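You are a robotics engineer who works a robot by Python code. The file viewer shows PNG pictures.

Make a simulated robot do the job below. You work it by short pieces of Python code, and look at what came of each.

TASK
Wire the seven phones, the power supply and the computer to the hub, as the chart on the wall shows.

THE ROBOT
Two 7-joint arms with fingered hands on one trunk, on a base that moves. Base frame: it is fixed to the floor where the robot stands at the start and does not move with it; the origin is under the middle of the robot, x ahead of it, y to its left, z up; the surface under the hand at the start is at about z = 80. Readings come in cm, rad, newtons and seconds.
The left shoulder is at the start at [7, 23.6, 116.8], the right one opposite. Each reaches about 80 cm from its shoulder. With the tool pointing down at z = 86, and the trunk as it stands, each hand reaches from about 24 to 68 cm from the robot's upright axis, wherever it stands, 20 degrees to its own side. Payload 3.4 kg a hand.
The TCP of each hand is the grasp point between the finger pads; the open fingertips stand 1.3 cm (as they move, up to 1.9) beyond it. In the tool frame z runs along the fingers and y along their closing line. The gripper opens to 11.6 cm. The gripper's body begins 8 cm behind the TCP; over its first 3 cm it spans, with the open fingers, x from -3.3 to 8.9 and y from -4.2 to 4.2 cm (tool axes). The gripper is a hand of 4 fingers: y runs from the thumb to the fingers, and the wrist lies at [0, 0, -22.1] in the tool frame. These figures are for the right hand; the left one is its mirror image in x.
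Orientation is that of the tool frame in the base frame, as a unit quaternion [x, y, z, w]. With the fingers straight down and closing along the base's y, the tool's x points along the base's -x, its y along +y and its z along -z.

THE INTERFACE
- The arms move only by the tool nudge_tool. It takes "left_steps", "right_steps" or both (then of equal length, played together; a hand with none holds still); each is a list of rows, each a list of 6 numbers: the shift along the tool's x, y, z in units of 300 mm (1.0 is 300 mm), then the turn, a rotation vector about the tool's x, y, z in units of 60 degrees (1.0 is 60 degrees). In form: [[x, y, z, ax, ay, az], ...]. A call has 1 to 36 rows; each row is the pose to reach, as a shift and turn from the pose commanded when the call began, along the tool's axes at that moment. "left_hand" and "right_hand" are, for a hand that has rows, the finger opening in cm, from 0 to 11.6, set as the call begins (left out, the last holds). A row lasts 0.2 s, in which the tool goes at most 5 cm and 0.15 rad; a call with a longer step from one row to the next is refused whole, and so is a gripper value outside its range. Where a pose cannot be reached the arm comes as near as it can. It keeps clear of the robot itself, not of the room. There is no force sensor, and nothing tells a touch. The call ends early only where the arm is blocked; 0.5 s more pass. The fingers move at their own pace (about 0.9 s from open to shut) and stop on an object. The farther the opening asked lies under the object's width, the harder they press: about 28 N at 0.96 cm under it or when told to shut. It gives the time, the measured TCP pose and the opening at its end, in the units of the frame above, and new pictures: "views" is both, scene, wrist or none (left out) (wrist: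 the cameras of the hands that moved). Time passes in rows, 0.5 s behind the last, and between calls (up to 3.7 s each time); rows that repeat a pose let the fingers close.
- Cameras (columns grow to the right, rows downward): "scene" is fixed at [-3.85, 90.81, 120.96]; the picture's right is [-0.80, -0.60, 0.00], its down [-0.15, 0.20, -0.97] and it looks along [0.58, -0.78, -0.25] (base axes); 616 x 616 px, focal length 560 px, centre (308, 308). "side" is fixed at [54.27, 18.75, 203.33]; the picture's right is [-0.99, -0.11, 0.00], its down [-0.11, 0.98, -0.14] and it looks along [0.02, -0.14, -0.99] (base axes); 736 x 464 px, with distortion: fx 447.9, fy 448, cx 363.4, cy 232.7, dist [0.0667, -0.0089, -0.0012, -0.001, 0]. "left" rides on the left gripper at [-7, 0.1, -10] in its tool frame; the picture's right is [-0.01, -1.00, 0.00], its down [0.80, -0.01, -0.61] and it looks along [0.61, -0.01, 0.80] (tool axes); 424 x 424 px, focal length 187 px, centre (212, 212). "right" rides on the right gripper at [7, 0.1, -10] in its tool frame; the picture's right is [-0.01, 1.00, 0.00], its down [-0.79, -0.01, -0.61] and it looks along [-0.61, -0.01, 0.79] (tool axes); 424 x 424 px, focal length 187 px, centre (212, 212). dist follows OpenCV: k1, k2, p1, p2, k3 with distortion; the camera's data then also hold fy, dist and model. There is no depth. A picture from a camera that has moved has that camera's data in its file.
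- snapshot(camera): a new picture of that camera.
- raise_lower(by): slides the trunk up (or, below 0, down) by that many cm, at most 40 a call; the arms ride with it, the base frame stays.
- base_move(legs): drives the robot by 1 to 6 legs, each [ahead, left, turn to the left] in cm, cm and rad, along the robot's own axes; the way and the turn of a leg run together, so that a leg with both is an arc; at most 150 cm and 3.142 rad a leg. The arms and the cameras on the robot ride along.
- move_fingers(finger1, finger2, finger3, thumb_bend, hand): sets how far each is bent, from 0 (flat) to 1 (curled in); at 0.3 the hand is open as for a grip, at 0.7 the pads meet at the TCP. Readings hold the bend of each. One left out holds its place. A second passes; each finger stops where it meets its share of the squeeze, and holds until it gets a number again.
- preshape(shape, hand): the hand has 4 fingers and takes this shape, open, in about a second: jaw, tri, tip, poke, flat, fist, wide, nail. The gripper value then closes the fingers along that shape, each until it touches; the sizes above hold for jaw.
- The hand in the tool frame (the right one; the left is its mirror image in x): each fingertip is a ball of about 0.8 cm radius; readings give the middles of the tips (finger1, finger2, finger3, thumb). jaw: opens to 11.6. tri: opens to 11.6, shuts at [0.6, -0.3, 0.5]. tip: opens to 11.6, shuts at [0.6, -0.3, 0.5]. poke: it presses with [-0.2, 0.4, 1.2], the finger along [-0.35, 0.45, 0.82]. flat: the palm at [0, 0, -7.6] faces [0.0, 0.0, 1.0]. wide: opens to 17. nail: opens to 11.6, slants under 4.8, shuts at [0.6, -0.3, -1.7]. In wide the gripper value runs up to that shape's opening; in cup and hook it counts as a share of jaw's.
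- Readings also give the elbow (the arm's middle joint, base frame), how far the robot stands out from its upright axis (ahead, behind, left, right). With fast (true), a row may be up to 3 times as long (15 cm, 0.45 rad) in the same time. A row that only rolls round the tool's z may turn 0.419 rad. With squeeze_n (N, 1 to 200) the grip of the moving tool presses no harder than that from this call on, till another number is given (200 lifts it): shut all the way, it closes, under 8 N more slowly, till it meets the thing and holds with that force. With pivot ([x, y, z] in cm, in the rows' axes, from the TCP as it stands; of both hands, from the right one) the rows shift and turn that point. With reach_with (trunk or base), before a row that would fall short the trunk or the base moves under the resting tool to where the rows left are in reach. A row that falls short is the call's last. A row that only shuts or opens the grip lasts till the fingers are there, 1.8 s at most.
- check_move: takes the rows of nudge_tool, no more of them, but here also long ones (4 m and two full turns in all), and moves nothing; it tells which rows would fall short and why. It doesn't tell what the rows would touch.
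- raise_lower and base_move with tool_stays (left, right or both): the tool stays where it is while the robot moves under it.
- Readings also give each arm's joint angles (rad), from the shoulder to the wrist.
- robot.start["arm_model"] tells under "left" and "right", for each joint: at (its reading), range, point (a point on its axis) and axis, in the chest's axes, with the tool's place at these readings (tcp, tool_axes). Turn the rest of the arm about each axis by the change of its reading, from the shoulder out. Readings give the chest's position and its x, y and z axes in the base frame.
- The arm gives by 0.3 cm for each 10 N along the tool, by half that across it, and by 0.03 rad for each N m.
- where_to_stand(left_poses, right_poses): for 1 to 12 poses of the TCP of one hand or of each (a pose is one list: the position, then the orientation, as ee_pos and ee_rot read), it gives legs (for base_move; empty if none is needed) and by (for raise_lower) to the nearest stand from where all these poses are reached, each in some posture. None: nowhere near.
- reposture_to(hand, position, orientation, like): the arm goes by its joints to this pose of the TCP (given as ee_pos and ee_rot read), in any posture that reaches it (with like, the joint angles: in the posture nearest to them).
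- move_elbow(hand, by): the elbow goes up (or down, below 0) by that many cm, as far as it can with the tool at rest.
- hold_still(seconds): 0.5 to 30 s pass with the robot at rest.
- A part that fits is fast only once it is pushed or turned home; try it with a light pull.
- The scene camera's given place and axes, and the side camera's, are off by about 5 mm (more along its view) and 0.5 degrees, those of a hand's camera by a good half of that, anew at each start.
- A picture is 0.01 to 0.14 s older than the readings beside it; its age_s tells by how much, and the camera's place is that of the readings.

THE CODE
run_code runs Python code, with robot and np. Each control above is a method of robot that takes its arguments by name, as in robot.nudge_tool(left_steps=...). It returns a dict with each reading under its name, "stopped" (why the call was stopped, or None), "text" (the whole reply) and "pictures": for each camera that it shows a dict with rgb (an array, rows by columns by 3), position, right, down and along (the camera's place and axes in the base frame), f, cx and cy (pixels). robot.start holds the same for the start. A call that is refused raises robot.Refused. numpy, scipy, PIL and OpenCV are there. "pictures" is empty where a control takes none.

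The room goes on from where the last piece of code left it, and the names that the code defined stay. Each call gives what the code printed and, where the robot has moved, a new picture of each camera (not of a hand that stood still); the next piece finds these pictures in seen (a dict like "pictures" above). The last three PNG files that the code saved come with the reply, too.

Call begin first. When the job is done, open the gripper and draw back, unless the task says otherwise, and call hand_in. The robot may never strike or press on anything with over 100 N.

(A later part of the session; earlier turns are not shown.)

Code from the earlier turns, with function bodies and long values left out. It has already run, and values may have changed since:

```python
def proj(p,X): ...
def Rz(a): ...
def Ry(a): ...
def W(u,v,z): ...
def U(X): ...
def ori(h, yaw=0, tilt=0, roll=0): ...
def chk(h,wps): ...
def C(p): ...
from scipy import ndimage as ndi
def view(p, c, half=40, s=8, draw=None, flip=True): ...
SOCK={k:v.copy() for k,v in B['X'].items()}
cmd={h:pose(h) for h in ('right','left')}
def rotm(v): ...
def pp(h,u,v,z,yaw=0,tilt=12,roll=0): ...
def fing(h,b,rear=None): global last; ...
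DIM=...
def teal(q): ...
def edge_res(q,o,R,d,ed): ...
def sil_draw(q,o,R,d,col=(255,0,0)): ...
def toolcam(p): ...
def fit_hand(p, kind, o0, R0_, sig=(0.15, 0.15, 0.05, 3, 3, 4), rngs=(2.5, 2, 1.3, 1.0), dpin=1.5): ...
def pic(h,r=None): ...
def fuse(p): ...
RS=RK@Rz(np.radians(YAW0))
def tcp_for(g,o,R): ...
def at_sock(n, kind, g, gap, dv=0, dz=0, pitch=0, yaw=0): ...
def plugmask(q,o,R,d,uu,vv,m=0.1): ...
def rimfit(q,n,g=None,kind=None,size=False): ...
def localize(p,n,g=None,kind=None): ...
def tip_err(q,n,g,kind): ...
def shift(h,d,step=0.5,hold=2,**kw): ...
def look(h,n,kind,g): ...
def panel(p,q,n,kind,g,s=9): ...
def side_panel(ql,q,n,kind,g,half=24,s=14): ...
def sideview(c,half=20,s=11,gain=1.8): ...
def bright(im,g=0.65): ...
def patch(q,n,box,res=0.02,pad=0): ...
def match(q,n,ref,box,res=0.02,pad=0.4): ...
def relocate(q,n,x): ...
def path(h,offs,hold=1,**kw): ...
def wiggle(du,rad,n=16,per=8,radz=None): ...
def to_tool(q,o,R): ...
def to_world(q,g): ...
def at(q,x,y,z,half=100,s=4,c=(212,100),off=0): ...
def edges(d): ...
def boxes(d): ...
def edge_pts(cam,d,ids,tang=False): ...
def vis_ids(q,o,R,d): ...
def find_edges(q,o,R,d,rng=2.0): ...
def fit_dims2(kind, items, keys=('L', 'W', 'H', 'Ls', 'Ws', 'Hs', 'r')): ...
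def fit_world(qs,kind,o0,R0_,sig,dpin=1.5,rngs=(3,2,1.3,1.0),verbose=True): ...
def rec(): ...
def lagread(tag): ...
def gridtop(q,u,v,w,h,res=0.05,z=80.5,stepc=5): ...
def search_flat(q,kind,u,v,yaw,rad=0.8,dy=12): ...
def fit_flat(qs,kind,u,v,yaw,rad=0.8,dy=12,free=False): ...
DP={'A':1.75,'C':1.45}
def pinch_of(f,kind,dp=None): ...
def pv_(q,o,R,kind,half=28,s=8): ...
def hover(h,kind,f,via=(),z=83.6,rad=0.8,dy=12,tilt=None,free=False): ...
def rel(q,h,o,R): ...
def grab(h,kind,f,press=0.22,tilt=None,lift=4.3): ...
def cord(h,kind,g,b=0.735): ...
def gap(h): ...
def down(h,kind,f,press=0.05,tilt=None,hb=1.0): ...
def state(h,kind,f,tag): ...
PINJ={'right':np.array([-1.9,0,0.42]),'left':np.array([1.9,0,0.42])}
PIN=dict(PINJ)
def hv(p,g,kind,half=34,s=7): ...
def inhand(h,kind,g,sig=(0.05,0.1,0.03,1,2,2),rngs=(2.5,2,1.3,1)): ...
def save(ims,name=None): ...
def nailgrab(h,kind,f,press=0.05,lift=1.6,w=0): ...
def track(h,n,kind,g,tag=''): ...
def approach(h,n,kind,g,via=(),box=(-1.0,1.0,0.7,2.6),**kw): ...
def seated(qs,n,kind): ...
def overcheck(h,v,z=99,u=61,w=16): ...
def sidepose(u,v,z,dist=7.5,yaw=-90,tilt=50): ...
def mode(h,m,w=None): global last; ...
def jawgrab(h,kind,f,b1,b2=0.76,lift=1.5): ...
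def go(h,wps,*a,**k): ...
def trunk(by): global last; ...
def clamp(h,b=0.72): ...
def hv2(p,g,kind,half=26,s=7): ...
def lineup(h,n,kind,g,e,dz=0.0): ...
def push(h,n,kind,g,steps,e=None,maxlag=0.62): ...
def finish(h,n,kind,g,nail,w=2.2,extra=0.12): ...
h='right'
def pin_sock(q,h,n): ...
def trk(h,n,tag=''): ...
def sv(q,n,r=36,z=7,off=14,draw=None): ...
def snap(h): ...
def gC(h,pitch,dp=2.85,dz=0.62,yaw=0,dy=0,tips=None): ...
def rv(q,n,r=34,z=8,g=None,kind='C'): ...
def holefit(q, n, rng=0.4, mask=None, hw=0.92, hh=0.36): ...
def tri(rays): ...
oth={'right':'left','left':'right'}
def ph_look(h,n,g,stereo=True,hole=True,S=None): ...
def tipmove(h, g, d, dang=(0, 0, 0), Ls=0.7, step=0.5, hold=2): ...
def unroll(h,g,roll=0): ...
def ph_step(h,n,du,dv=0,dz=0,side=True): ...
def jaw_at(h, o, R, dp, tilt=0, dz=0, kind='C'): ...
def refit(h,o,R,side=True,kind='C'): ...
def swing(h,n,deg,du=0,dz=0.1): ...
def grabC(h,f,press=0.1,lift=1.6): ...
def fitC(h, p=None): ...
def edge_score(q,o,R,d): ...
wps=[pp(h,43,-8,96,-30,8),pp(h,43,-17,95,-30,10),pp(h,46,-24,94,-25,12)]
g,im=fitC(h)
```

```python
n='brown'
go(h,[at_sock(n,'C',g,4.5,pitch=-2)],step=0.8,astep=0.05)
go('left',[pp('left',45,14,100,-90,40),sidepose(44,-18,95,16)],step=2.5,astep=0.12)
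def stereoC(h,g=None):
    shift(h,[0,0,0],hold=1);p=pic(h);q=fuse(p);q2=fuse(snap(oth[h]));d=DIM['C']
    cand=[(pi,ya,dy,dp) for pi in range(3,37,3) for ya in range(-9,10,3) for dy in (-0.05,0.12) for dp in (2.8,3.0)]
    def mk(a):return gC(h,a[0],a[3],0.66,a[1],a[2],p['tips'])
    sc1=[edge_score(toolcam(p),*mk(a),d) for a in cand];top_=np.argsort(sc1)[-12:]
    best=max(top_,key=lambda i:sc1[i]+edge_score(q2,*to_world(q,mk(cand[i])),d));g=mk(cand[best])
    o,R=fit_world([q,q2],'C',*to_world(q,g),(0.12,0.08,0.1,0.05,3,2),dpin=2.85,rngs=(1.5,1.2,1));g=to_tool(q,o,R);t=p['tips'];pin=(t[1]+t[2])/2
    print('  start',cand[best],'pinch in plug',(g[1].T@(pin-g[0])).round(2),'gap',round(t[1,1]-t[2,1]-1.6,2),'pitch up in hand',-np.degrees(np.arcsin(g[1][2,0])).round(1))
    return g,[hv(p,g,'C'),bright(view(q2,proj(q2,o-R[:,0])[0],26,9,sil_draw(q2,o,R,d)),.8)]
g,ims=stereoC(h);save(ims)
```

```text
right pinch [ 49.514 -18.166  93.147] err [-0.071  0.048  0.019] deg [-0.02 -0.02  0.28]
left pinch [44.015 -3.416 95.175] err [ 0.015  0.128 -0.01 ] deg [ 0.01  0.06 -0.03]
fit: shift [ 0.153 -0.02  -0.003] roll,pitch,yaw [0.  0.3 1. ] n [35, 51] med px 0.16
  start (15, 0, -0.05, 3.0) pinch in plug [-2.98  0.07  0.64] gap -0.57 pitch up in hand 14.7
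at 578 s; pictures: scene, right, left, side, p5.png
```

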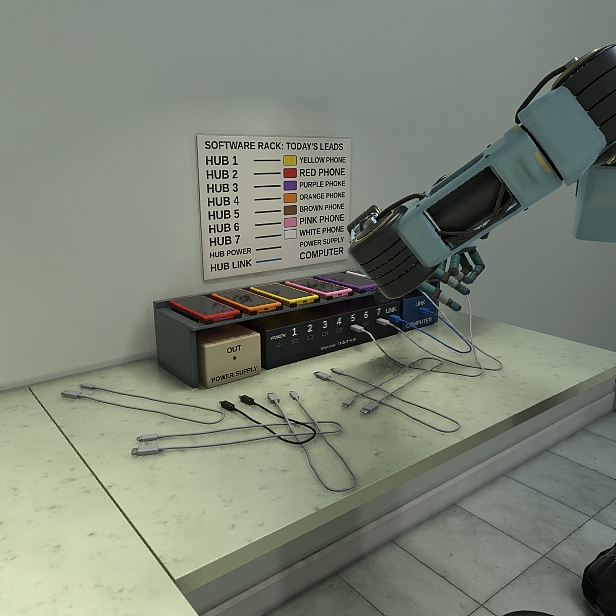

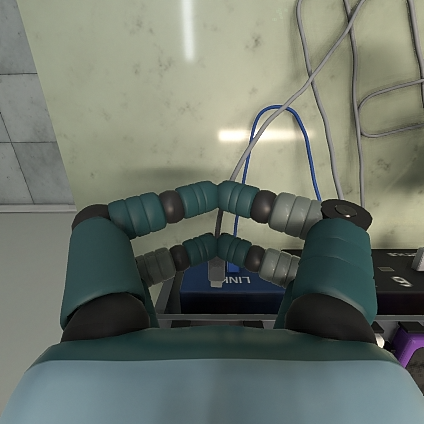

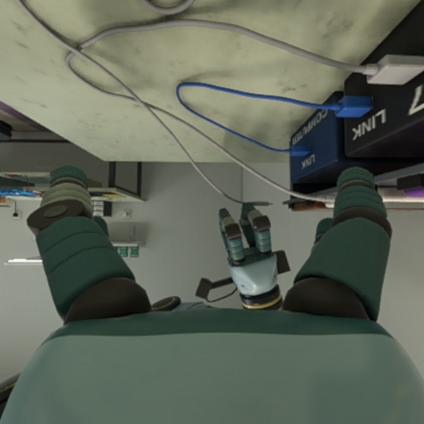

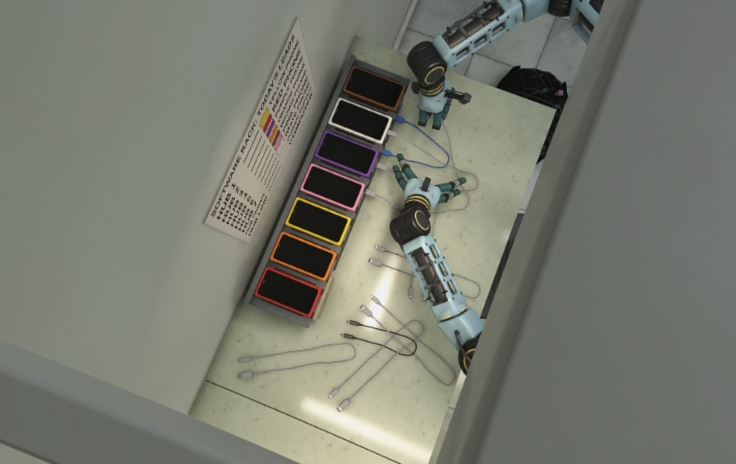

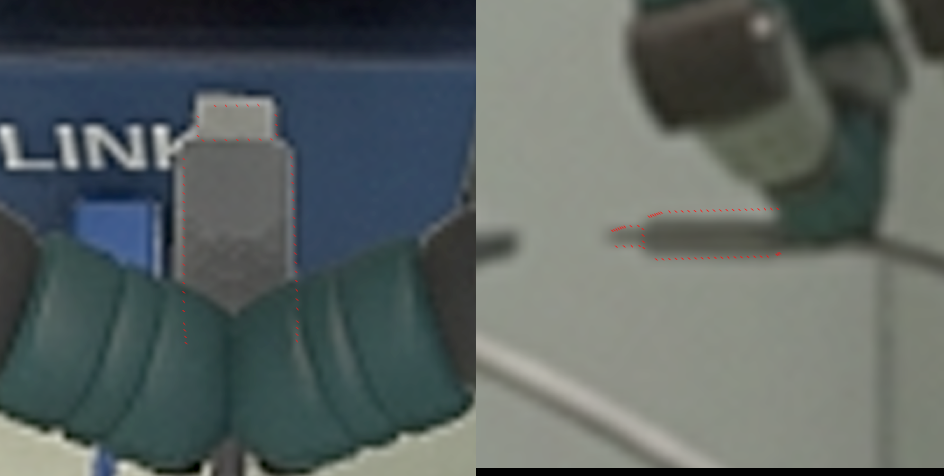

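```python
p=pic(h);q=fuse(p);q2=fuse(snap('left'))
o,R=to_world(q,gC(h,17.5,3.15,0.68,0,-0.03,p['tips']))
o,R=fit_world([q,q2],'C',o,R,(0.12,0.08,0.1,0.05,2,2),dpin=2.85,rngs=(1.8,1.3,1));g=to_tool(q,o,R);t=p['tips'];pin=(t[1]+t[2])/2
print((g[1].T@(pin-g[0])).round(2),-np.degrees(np.arcsin(g[1][2,0])).round(1))
ims=[hv(p,g,'C'),bright(view(q2,proj(q2,o-R[:,0])[0],26,9,sil_draw(q2,o,R,DIM['C'])),.8)];save(ims)
go(h,[at_sock(n,'C',g,1.3,dz=0.08,pitch=-1)],step=0.8,astep=0.05)
g,e,ang,ims,st=ph_look(h,n,g);save(ims)
```

```text
fit: shift [ 0.013 -0.055 -0.046] roll,pitch,yaw [0.  1.6 1.6] n [27, 50] med px 0.16
[-2.98  0.09  0.69] 15.9
right pinch [ 52.703 -18.208  93.506] err [ 0.185 -0.071  0.18 ] deg [ 0.06  0.21 -0.14]
in hand: shift [-0.06   0.007 -0.006] roll,pitch,yaw [ 0.  -2.3 -0.3] n 31 med px 0.17
 mono tip [-1.25 -0.06  0.07] score 0.5
 socket [ 57.69 -18.12  92.96] score 0.32
 tip [-1.31 -0.05  0.18] roll,pitch,yaw [ 0.1  3.5 -0.5]
at 583 s; pictures: scene, right, side, p6.png, p0.png
```

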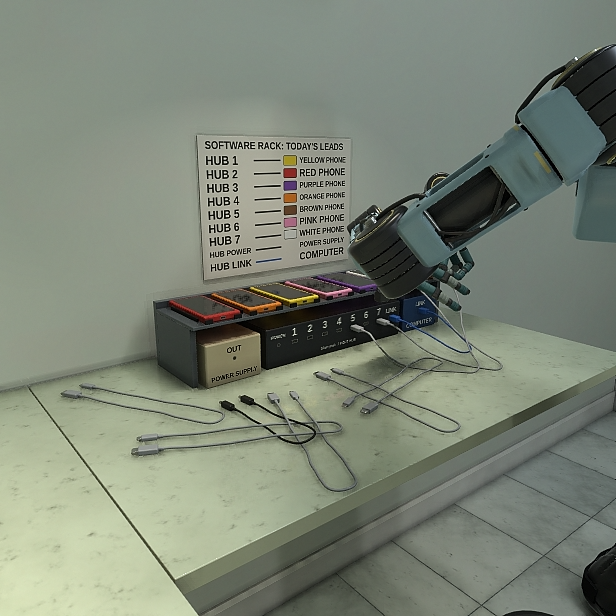

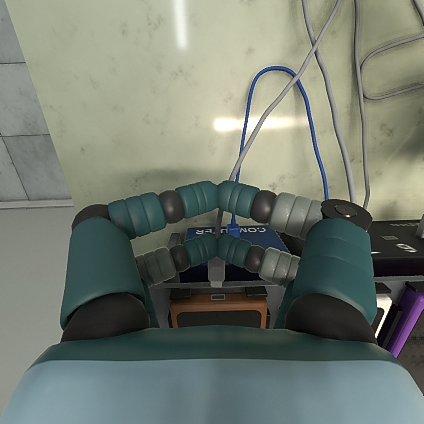

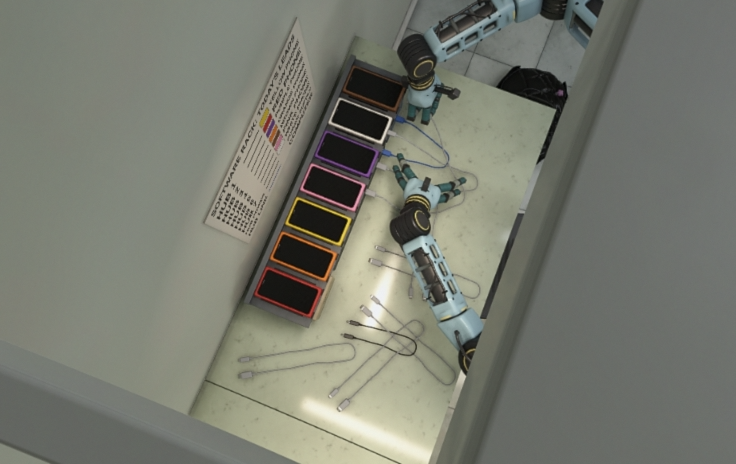

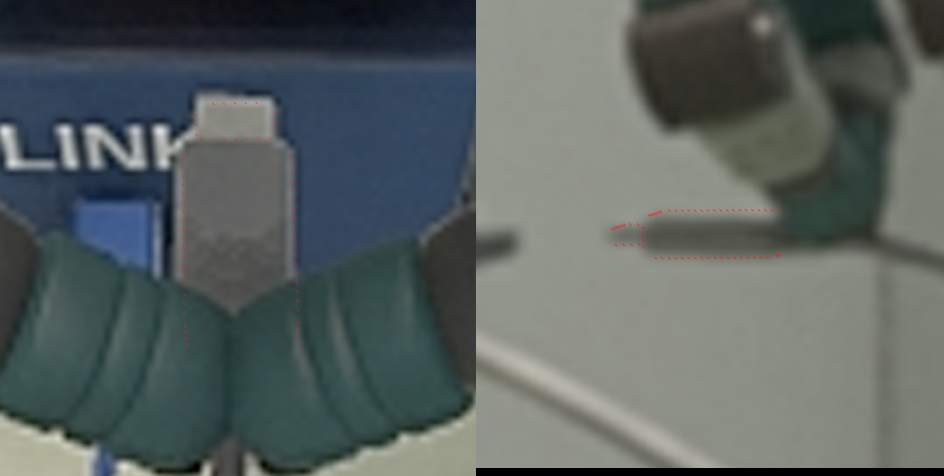

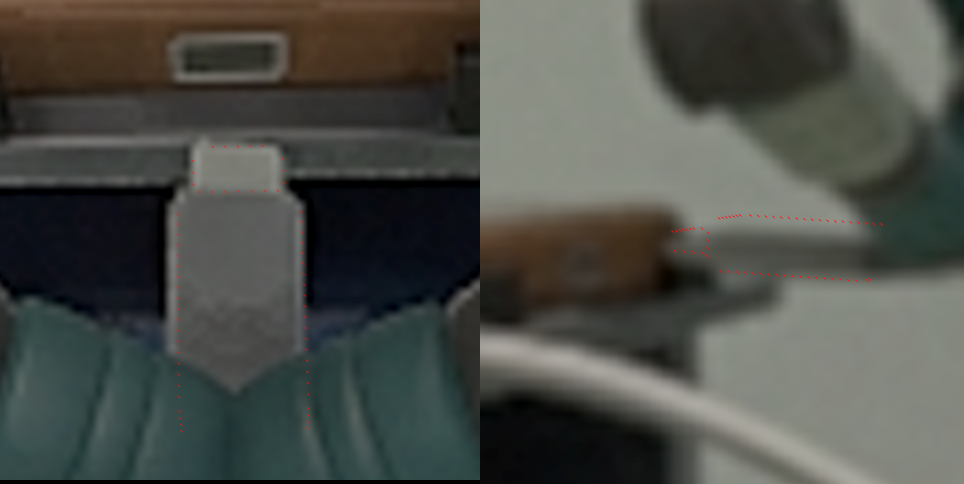

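```python
def holefit(q,n,rng=0.4,hw=0.9,hh=0.35,ow=1.14,oh=0.6):
    c=W(*SOCK[n]);im=q['rgb'].astype(np.float32)
    sig=0.55 if q['hand']=='right' else 0.85
    J=(proj(q,[c+RS[:,1]*0.1,c+RS[:,2]*0.1])-proj(q,c))/0.1;sy,sz=1/np.linalg.norm(J,axis=1)
    ys=np.linspace(-ow/2-0.35,ow/2+0.35,27);zs=np.linspace(-oh/2-0.14,oh/2+0.14,15);Y,Z=np.meshgrid(ys,zs)
    from scipy.special import erf
    from scipy.optimize import minimize
    bx=lambda x,a,s:0.5*(erf((x+a)/s/1.414)-erf((x-a)/s/1.414))
    A=np.stack([(bx(Y,w_/2,sig*sy)*bx(Z,h_/2,sig*sz)).ravel() for w_,h_ in ((hw,hh),(ow,oh))]+[np.ones(Y.size),Z.ravel()],1);Pi=np.linalg.pinv(A);Pb=np.linalg.pinv(A[:,2:])
    def sc(x):
        uv=(proj(q,c+np.outer(Y.ravel()+x[0],RS[:,1])+np.outer(Z.ravel()+x[1],RS[:,2]))-0.5)
        I=np.stack([ndi.map_coordinates(im[...,k],[uv[:,1],uv[:,0]],order=3,prefilter=False,mode='nearest') for k in range(3)],1)
        co=Pi@I;v0=((I-A[:,2:]@(Pb@I))**2).sum();r=1-(((I-A@co)**2).sum()+3000)/(v0+3000)
        return -r if co[0].mean()<0 else 0
    gs=np.arange(-rng,rng+.01,0.07);x0=min(([a,b] for a in gs for b in gs),key=sc)
    s=minimize(sc,x0,method='Nelder-Mead',options=dict(xatol=0.003,fatol=1e-5,initial_simplex=np.array(x0)+np.array([[0,0],[.03,0],[0,.03]])))
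    return s.x,-s.fun
g,e,ang,ims,st=ph_look(h,n,g)
print(U(st[3]))
```

```text
in hand: shift [-0.052  0.036  0.001] roll,pitch,yaw [ 0.  -1.2 -0.6] n 37 med px 0.19
 mono tip [-1.31 -0.06  0.18] score 0.79
 socket [ 57.75 -18.12  92.85] score 0.36
 tip [-1.38 -0.05  0.31] roll,pitch,yaw [ 0.1  4.  -1.1]
[ 57.747 -18.123  92.855]
at 585 s; pictures: none, as the robot has not moved
```

```python
tipmove(h,g,[0.7,0.05,-0.23],(0,-2.5,0))
g2,e,ang,ims,st=ph_look(h,n,g);save(ims)
```

```text
in hand: shift [-0.07   0.056  0.006] roll,pitch,yaw [ 0.  -2.3 -1. ] n 43 med px 0.5
 mono tip [-0.72  0.04  0.02] score 0.82
 socket [ 57.68 -18.09  92.83] score 0.44
 tip [-0.82  0.05  0.17] roll,pitch,yaw [-0.   4.3 -2.3]
at 589 s; pictures: scene, right, side, p1.png
```

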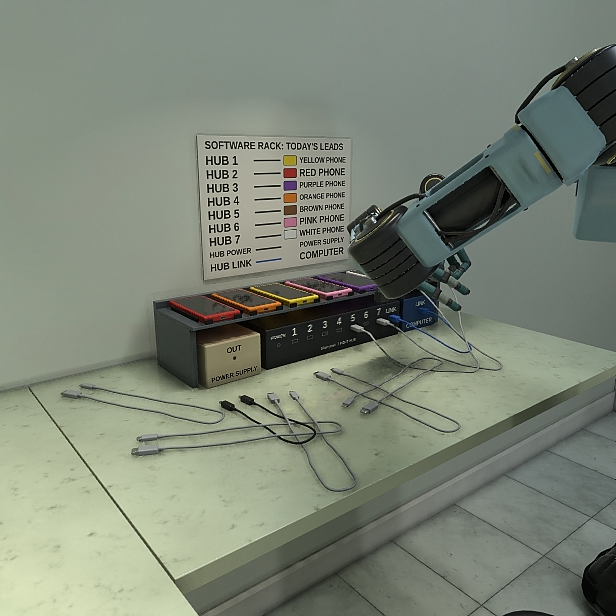

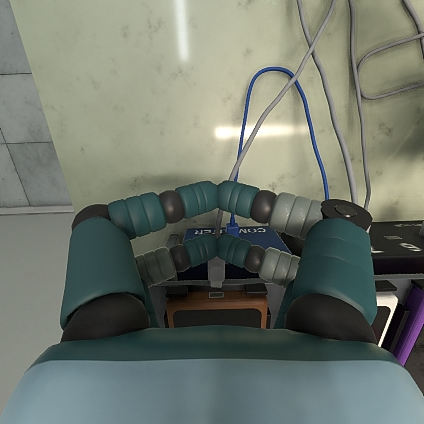

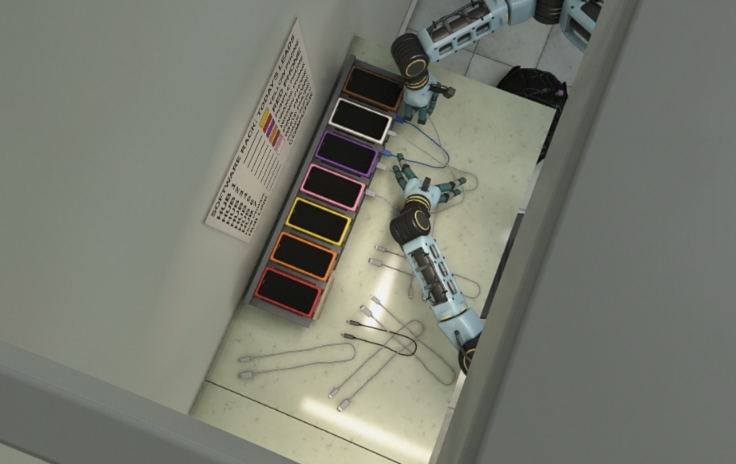

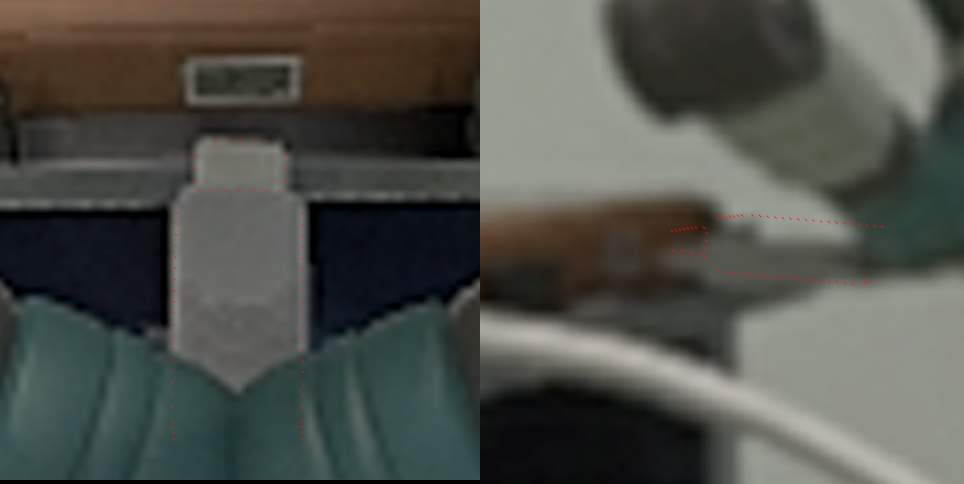

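```python
def ph_step(h,n,du,dv=0,dz=0,side=True):
    shift(h,[du,dv,dz],step=0.25,hold=1);p=pic(h);q=fuse(p)
    lag=RS.T@(cmd[h][0]-q['tcp'][0]);t=p['tips'];print('pinch',pin_sock(q,h,n).round(2),'cmd',pin_sock({'tcp':cmd[h]},h,n).round(2),'lag',lag.round(2),'gap',round(t[1,1]-t[2,1]-1.6,2))
    c=W(*SOCK[n]);im=bright(view(q,proj(q,c-RS[:,0]*0.8)[0],22,9),.8)
    if side:
        q2=fuse(snap(oth[h]));im2=bright(view(q2,proj(q2,c-RS[:,0]*1.3)[0],18,11),.7)[100:-100];im=np.vstack([im,im2])
    return im
ims=[ph_step(h,n,du,dv,dz) for du,dv,dz in ((0.4,-0.03,0.05),(0.2,0,0))];save(ims)
```

```text
pinch [-3.98 -0.15  0.5 ] cmd [-3.91 -0.08  0.6 ] lag [0.07 0.06 0.08] gap -0.57
pinch [-3.85 -0.11  0.57] cmd [-3.71 -0.08  0.6 ] lag [0.14 0.02 0.02] gap -0.57
at 593 s; pictures: scene, right, side, p2.png
```

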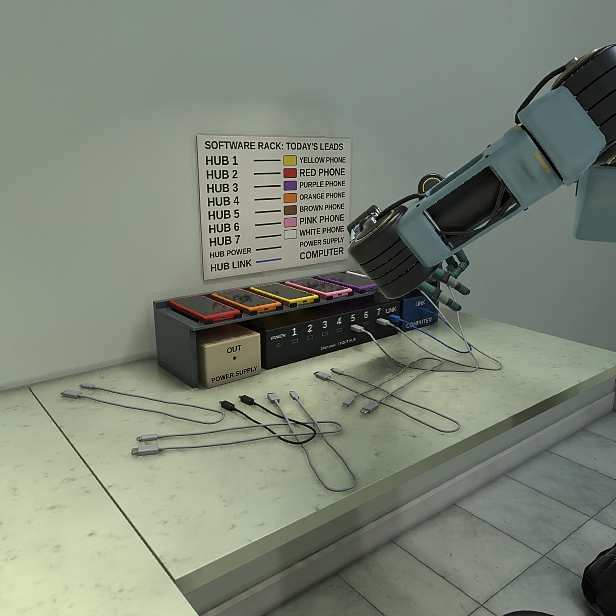

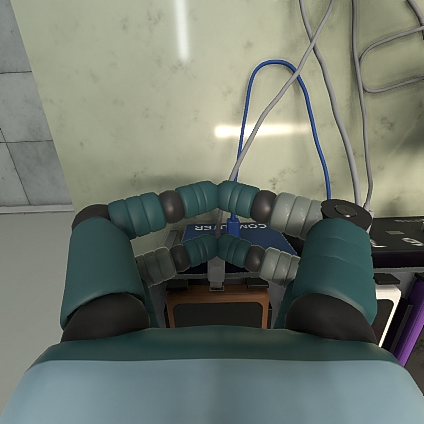

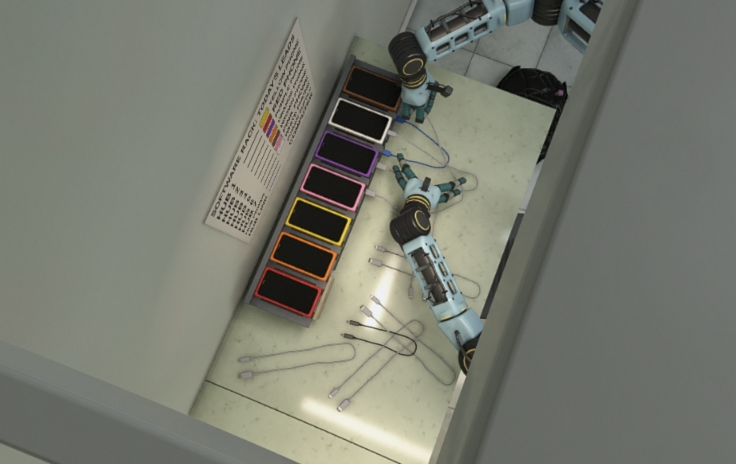

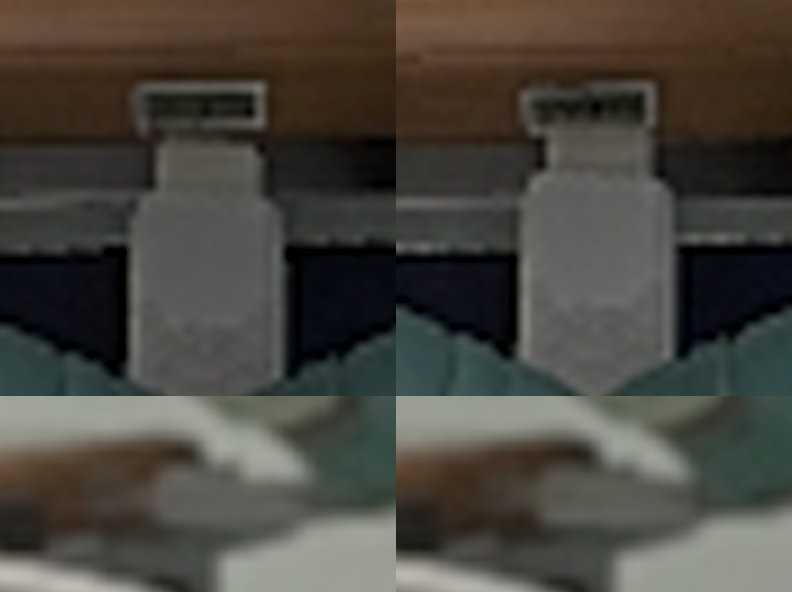

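```python
ims=[ph_step(h,n,du,dv,dz) for du,dv,dz in ((0.08,0.12,0.06),(0.15,0,0))];save(ims)
```

```text
pinch [-3.75  0.01  0.52] cmd [-3.63  0.04  0.66] lag [0.12 0.02 0.13] gap -0.57
pinch [-3.58 -0.02  0.52] cmd [-3.48  0.04  0.66] lag [0.1  0.06 0.13] gap -0.57
at 598 s; pictures: scene, side, p3.png
```

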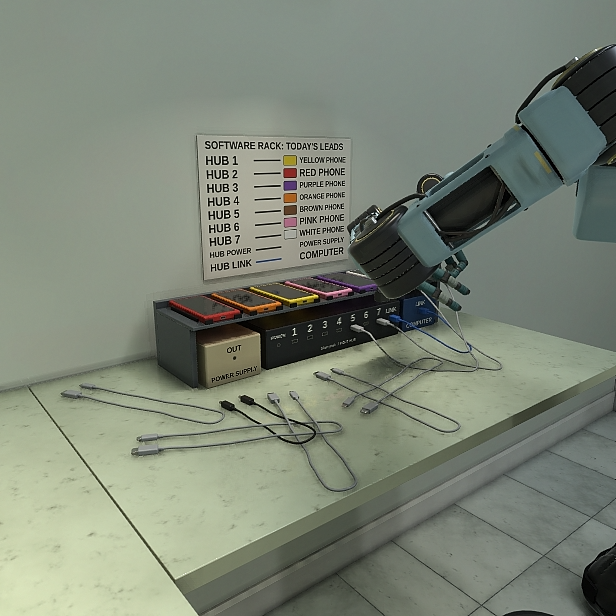

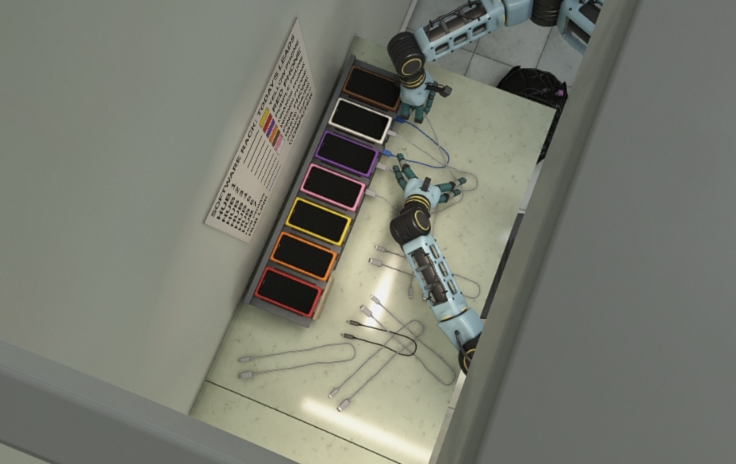

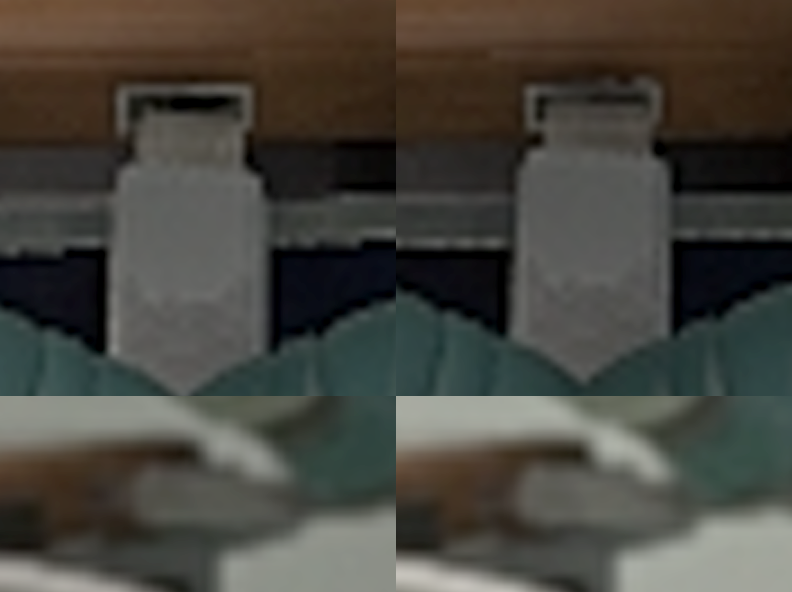

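```python
ims=[ph_step(h,n,du,dv,dz) for du,dv,dz in ((0.13,0.04,0.04),(0.12,0,0))];save(ims)
```

```text
pinch [-3.42 -0.08  0.6 ] cmd [-3.35  0.08  0.7 ] lag [0.07 0.15 0.1 ] gap -0.57
pinch [-3.22  0.08  0.52] cmd [-3.23  0.08  0.7 ] lag [-0.01 -0.    0.17] gap -0.57
at 602 s; pictures: scene, side, p4.png
```

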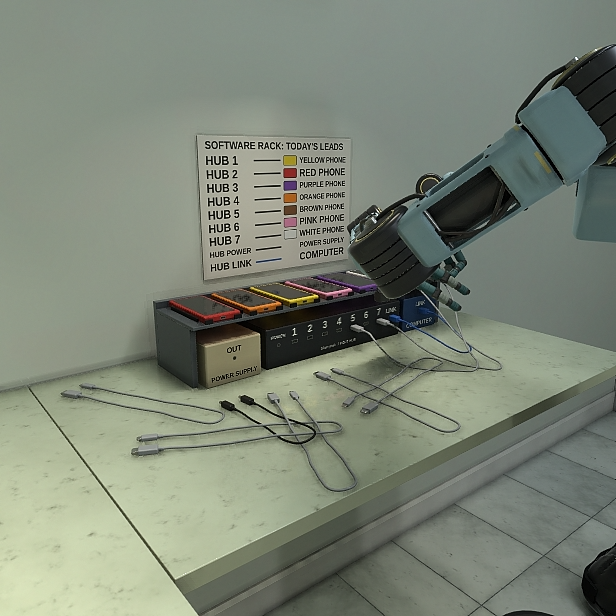

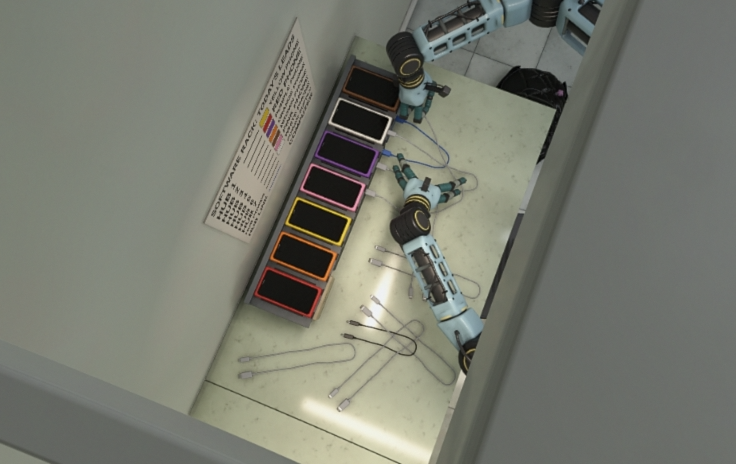

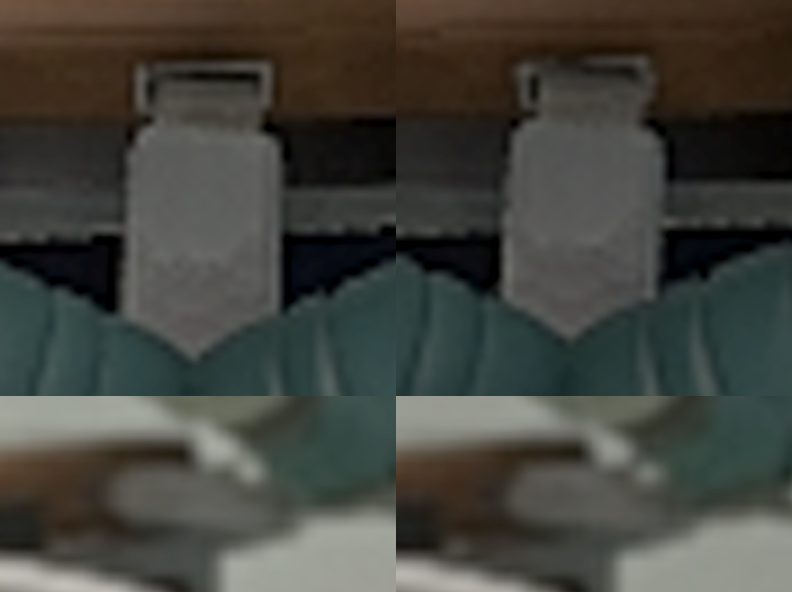

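```python
ims=[ph_step(h,n,du,dv,dz) for du,dv,dz in ((0.0,0.0,0.22),(0.08,0,0))];save(ims)
```

```text
pinch [-3.32 -0.01  0.88] cmd [-3.23  0.08  0.92] lag [0.09 0.09 0.04] gap -0.57
pinch [-3.13 -0.03  0.81] cmd [-3.15  0.08  0.92] lag [-0.02  0.1   0.1 ] gap -0.58
at 607 s; pictures: scene, side, p5.png
```

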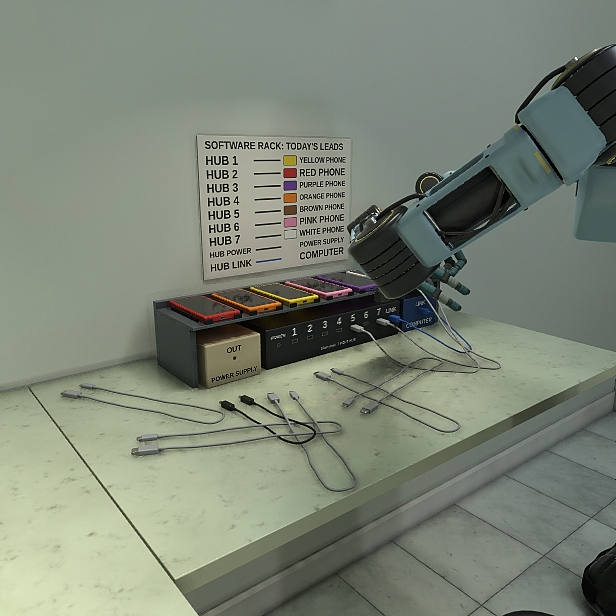

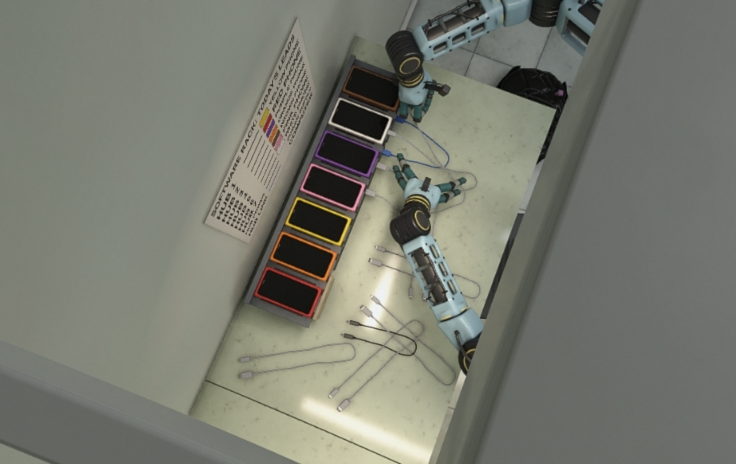

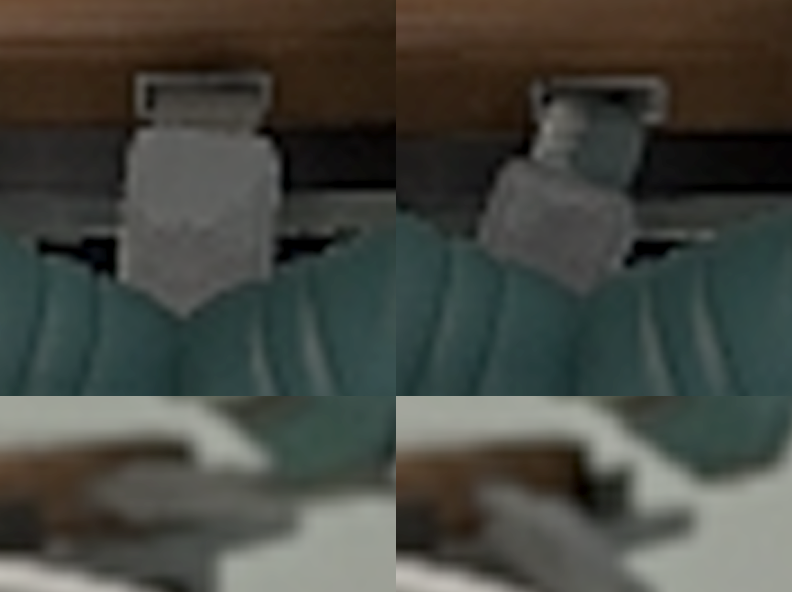

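```python
shift(h,[-0.5,0,1.5],step=0.8)
shift(h,[0,0,0],w=3,hold=6)
p=pic(h);q=fuse(p);q2=fuse(snap('left'));c=W(*SOCK[n])
save([bright(view(q,proj(q,c-RS[:,0]*1.5-[0,0,1])[0],36,8),.7),bright(view(q2,proj(q2,c-RS[:,0]*2-[0,0,1.5])[0],30,10),.7)])
```

```text
at 610 s; pictures: scene, right, side, p6.png
```

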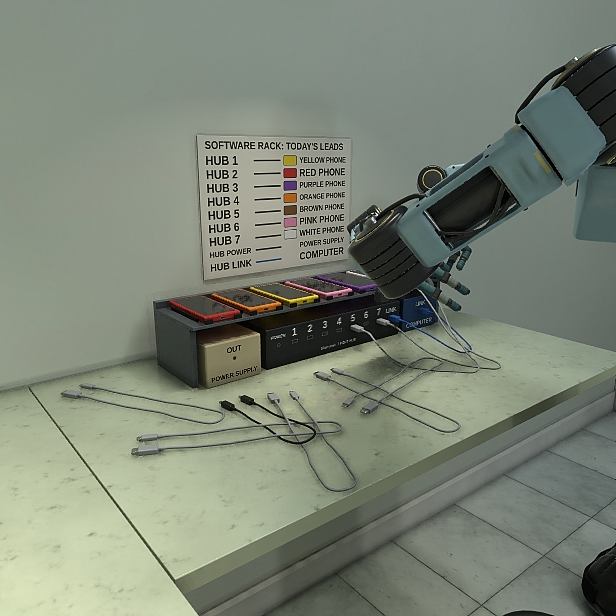

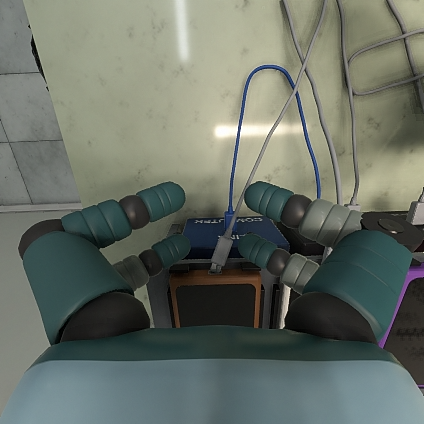

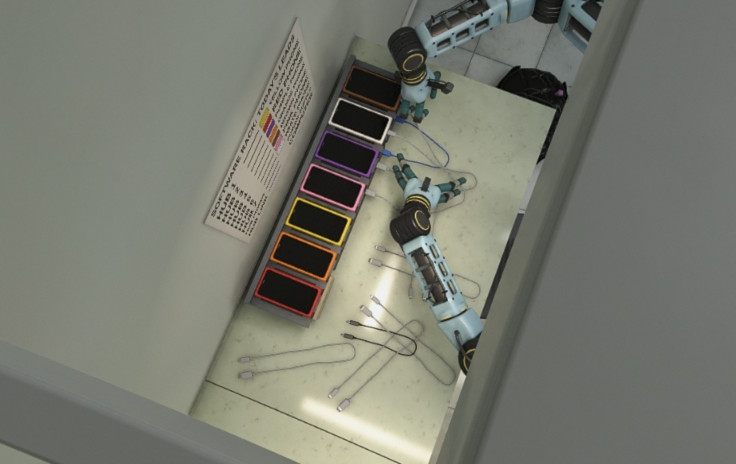

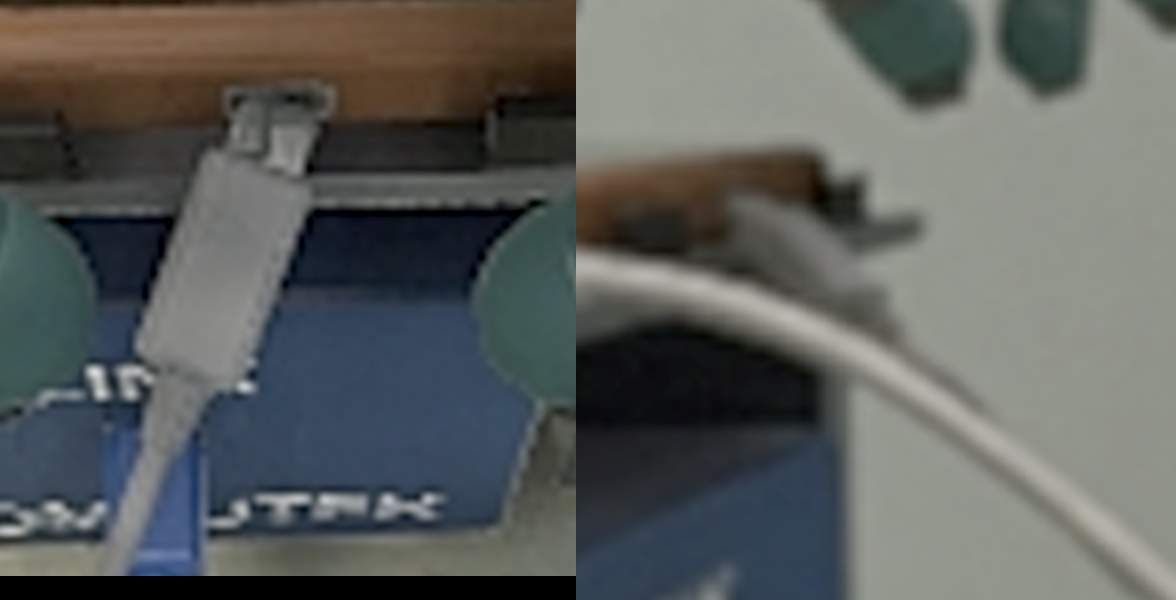

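```python
def leanfit(h,n,qs):
    c=W(*SOCK[n])+[0,0,0.1];d=DIM['C']
    def mk(a):
        R=RS@Rz(np.radians(a[1]))@Ry(np.radians(-a[0]))@rotm(np.radians([a[2],0,0]));return c+RS@np.array([0,a[4],0])-R[:,0]*a[3],R
    cand=[(pi,ya,ro,s,dv) for pi in range(0,56,5) for ya in range(-35,36,5) for ro in (0,) for s in (0.55,0.75) for dv in (-0.12,0,0.12)]
    sc1=[edge_score(qs[0],*mk(a),d) for a in cand];top_=np.argsort(sc1)[-15:]
    best=max(top_,key=lambda i:sc1[i]+sum(edge_score(q_,*mk(cand[i]),d) for q_ in qs[1:]));print(cand[best])
    o,R=fit_world(qs,'C',*mk(cand[best]),(0.1,0.1,0.08,5,4,3),dpin=-0.6,rngs=(2.5,2,1.3,1))
    Rr=RS.T@R;print('tip',(RS.T@(o+R[:,0]*0.7-W(*SOCK[n]))).round(2),'roll,pitch,yaw',np.degrees([np.arcsin(Rr[2,1]),np.arcsin(Rr[2,0]),np.arctan2(Rr[1,0],Rr[0,0])]).round(1))
    return o,R,[bright(view(q_,proj(q_,o-R[:,0]*1)[0],r_,z_,sil_draw(q_,o,R,d)),.8) for q_,r_,z_ in zip(qs,(30,24),(8,10))]
o,R,ims=leanfit(h,n,[q,q2]);save(ims)
```

```text
(40, -30, 0, 0.75, 0)
fit: shift [ 0.057  0.011 -0.055] roll,pitch,yaw [-5.   5.3  2.2] n [58, 41] med px 0.17
tip [ 0.05 -0.01  0.06] roll,pitch,yaw [ -5.3  34.6 -27.6]
at 610 s; pictures: p0.png
```

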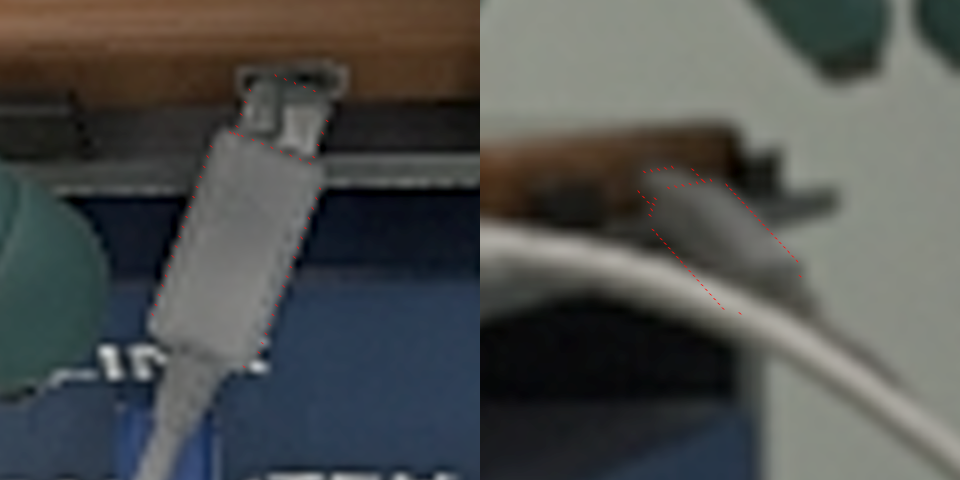

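```python
shift(h,[-1.0,0.5,3.0],step=1)
last=robot.preshape(shape='jaw',hand=h);PIN[h]=PINJ[h];shift(h,[0,0,0],w=4.4,squeeze_n=200,hold=5)
def jaw_at2(h,o,R,dp,yaw,tilt,off=(0,0,0),roll=0):
    Rh=ori(h,yaw,tilt,roll);return (o-R[:,0]*dp+RS@np.array(off,float)-Rh@PINJ[h],Rh)
go(h,[jaw_at2(h,o,R,1.65,-14,25,(-1.5,0.4,4.0)),jaw_at2(h,o,R,1.65,-14,25,(-0.8,0.3,1.8))],step=0.8,astep=0.07)
fing(h,0.64);shift(h,[0,0,0])
o,R,e,q,ims=refit(h,o,R);save(ims)
```

```text
right pinch [ 55.024 -16.906  93.409] err [-0.105 -0.028  0.13 ] deg [-0.18  0.14 -0.11]
right tips [-1.85  1.69  0.46] [-1.92 -1.73  0.48] gap 1.82 bend [0.55, 0.64, 0.64, 0.54]
fit: shift [ 0.018 -0.025 -0.074] roll,pitch,yaw [-0.   1.4  0.6] n [62, 26] med px 0.18
front [-0.44  0.2  -0.38] pitch 33.1 pinch in plug [-1.42 -0.44  1.94]
at 620 s; pictures: scene, right, side, p1.png
```

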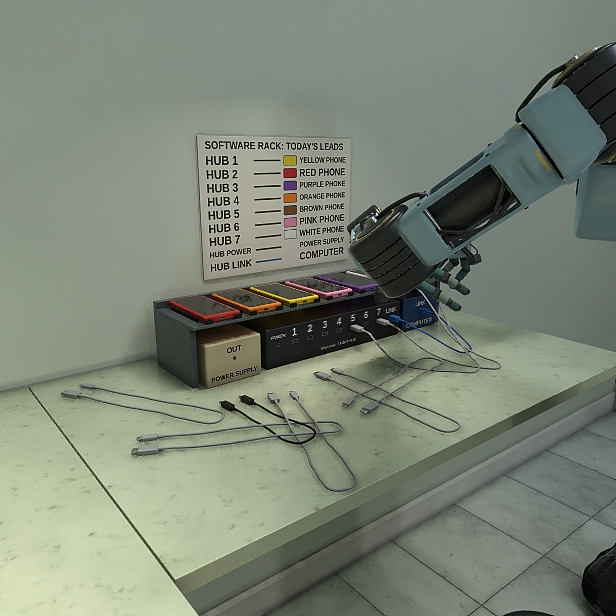

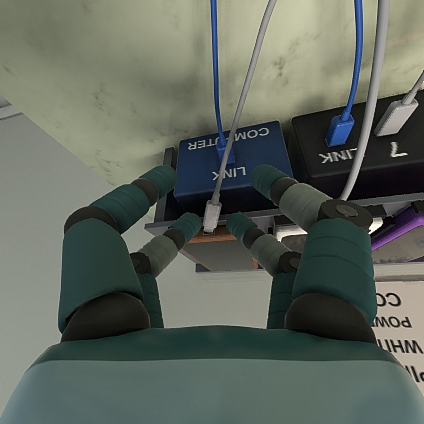

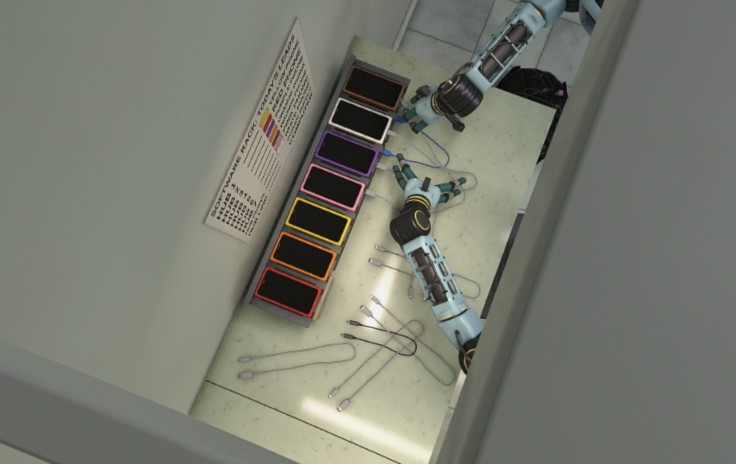

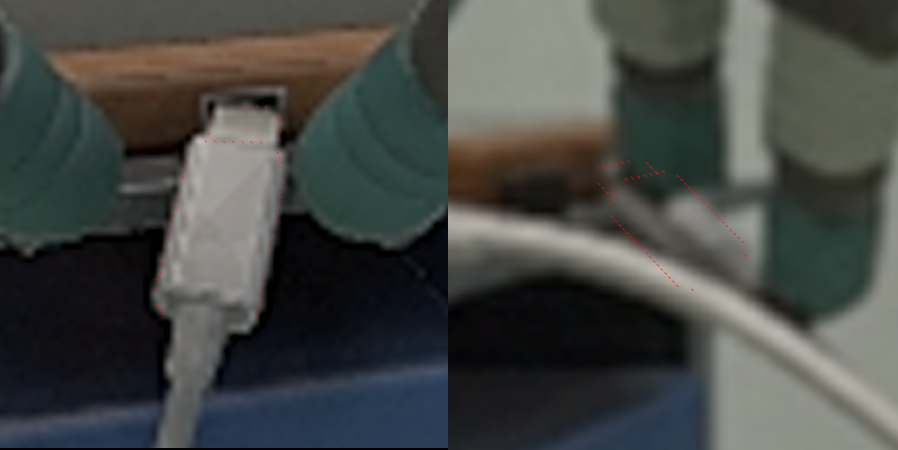

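```python
d1=RS.T@(R@(np.array([-1.7,0,1.6])-e));d2=RS.T@(R@(np.array([-1.7,0,-0.03])-e))
path(h,[d1,(2*d1+d2)/3,(d1+2*d2)/3,d2],hold=2)
p=pic(h);q=fuse(p);g=to_tool(q,o,R)
g=fit_hand(p,'C',*g,sig=(0.05,0.1,0.03,1,1,1),dpin=1.6);t=p['tips'];print((g[1].T@((t[1]+t[2])/2-g[0])).round(2))
save([hv(p,g,'C')])
```

```text
in hand: shift [-0.064 -0.019 -0.016] roll,pitch,yaw [0.1 0.7 0.2] n 54 med px 0.1
[-1.7   0.06 -0.08]
at 621 s; pictures: scene, right, side, p2.png
```

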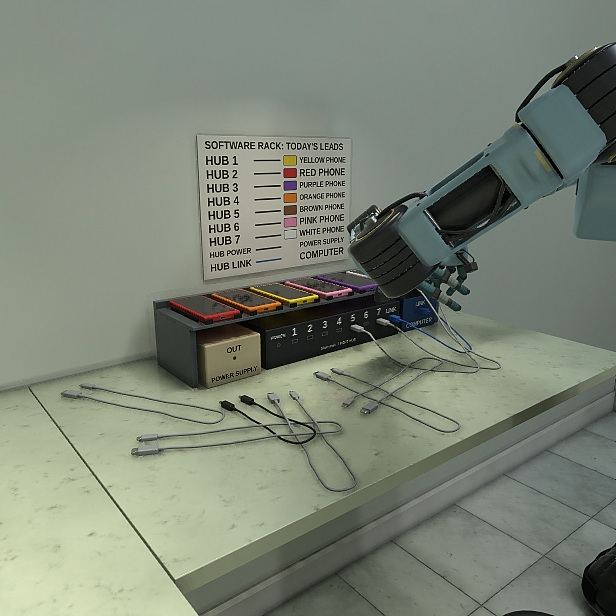

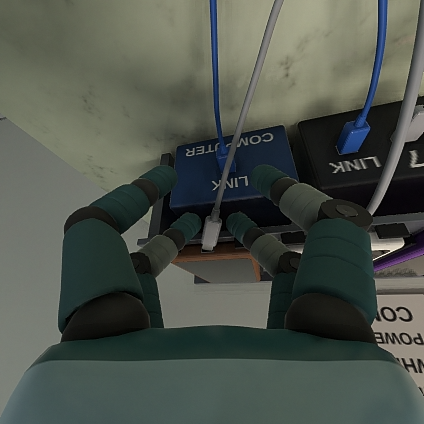

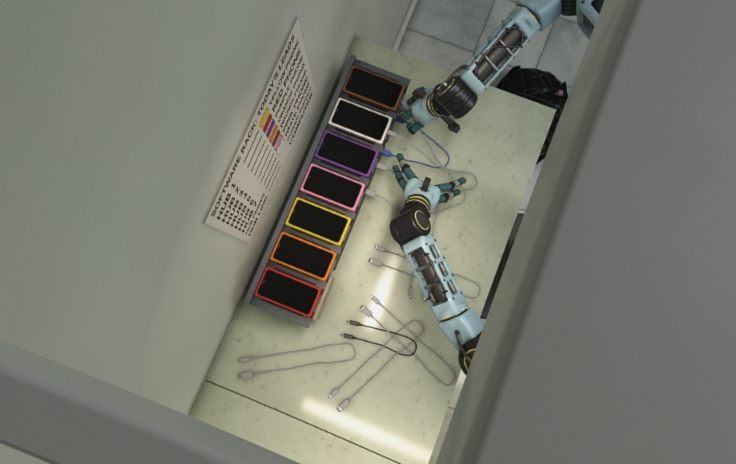

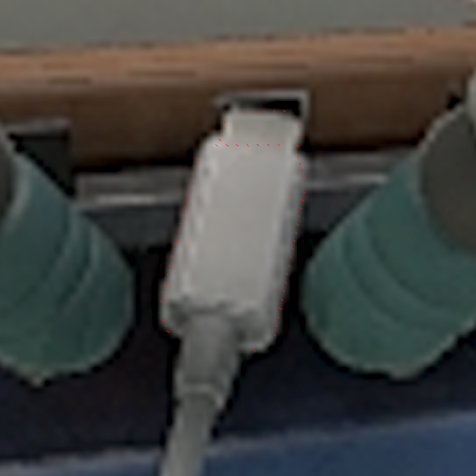

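```python
fing(h,0.76);shift(h,[0,0,0]);p=pic(h);ims=[hv(p,g,'C')]
shift(h,[-1.0,0,0.2],step=0.4)
DP['C']=1.6
g,im=inhand(h,'C',g,sig=(0.08,0.15,0.05,3,3,6),rngs=(3,2.5,2,1.3,1));ims.append(im)
go(h,[at_sock(n,'C',g,3.5,dz=0.1)],step=0.6,astep=0.06)
g,im=inhand(h,'C',g,sig=(0.05,0.1,0.03,2,2,3));ims.append(im);save(ims)
```

```text
right tips [-1.89  1.05  0.29] [-1.94 -1.2   0.42] gap 0.65 bend [0.55, 0.68, 0.67, 0.54]
in hand: shift [0.157 0.051 0.049] roll,pitch,yaw [1.7 1.7 3.7] n 37 med px 0.16
  pinch in plug [-1.82 -0.06 -0.01] gaps 0.66 4.46 pitch in hand -5.6
right pinch [ 51.517 -17.867  92.673] err [-0.037  0.139 -0.106] deg [ 0.15 -0.09 -0.02]
in hand: shift [-0.02   0.009  0.005] roll,pitch,yaw [-0.6 -2.6  0.9] n 34 med px 0.15
  pinch in plug [-1.8  -0.07 -0.01] gaps 0.66 4.46 pitch in hand -8.0
at 627 s; pictures: scene, right, side, p3.png
```

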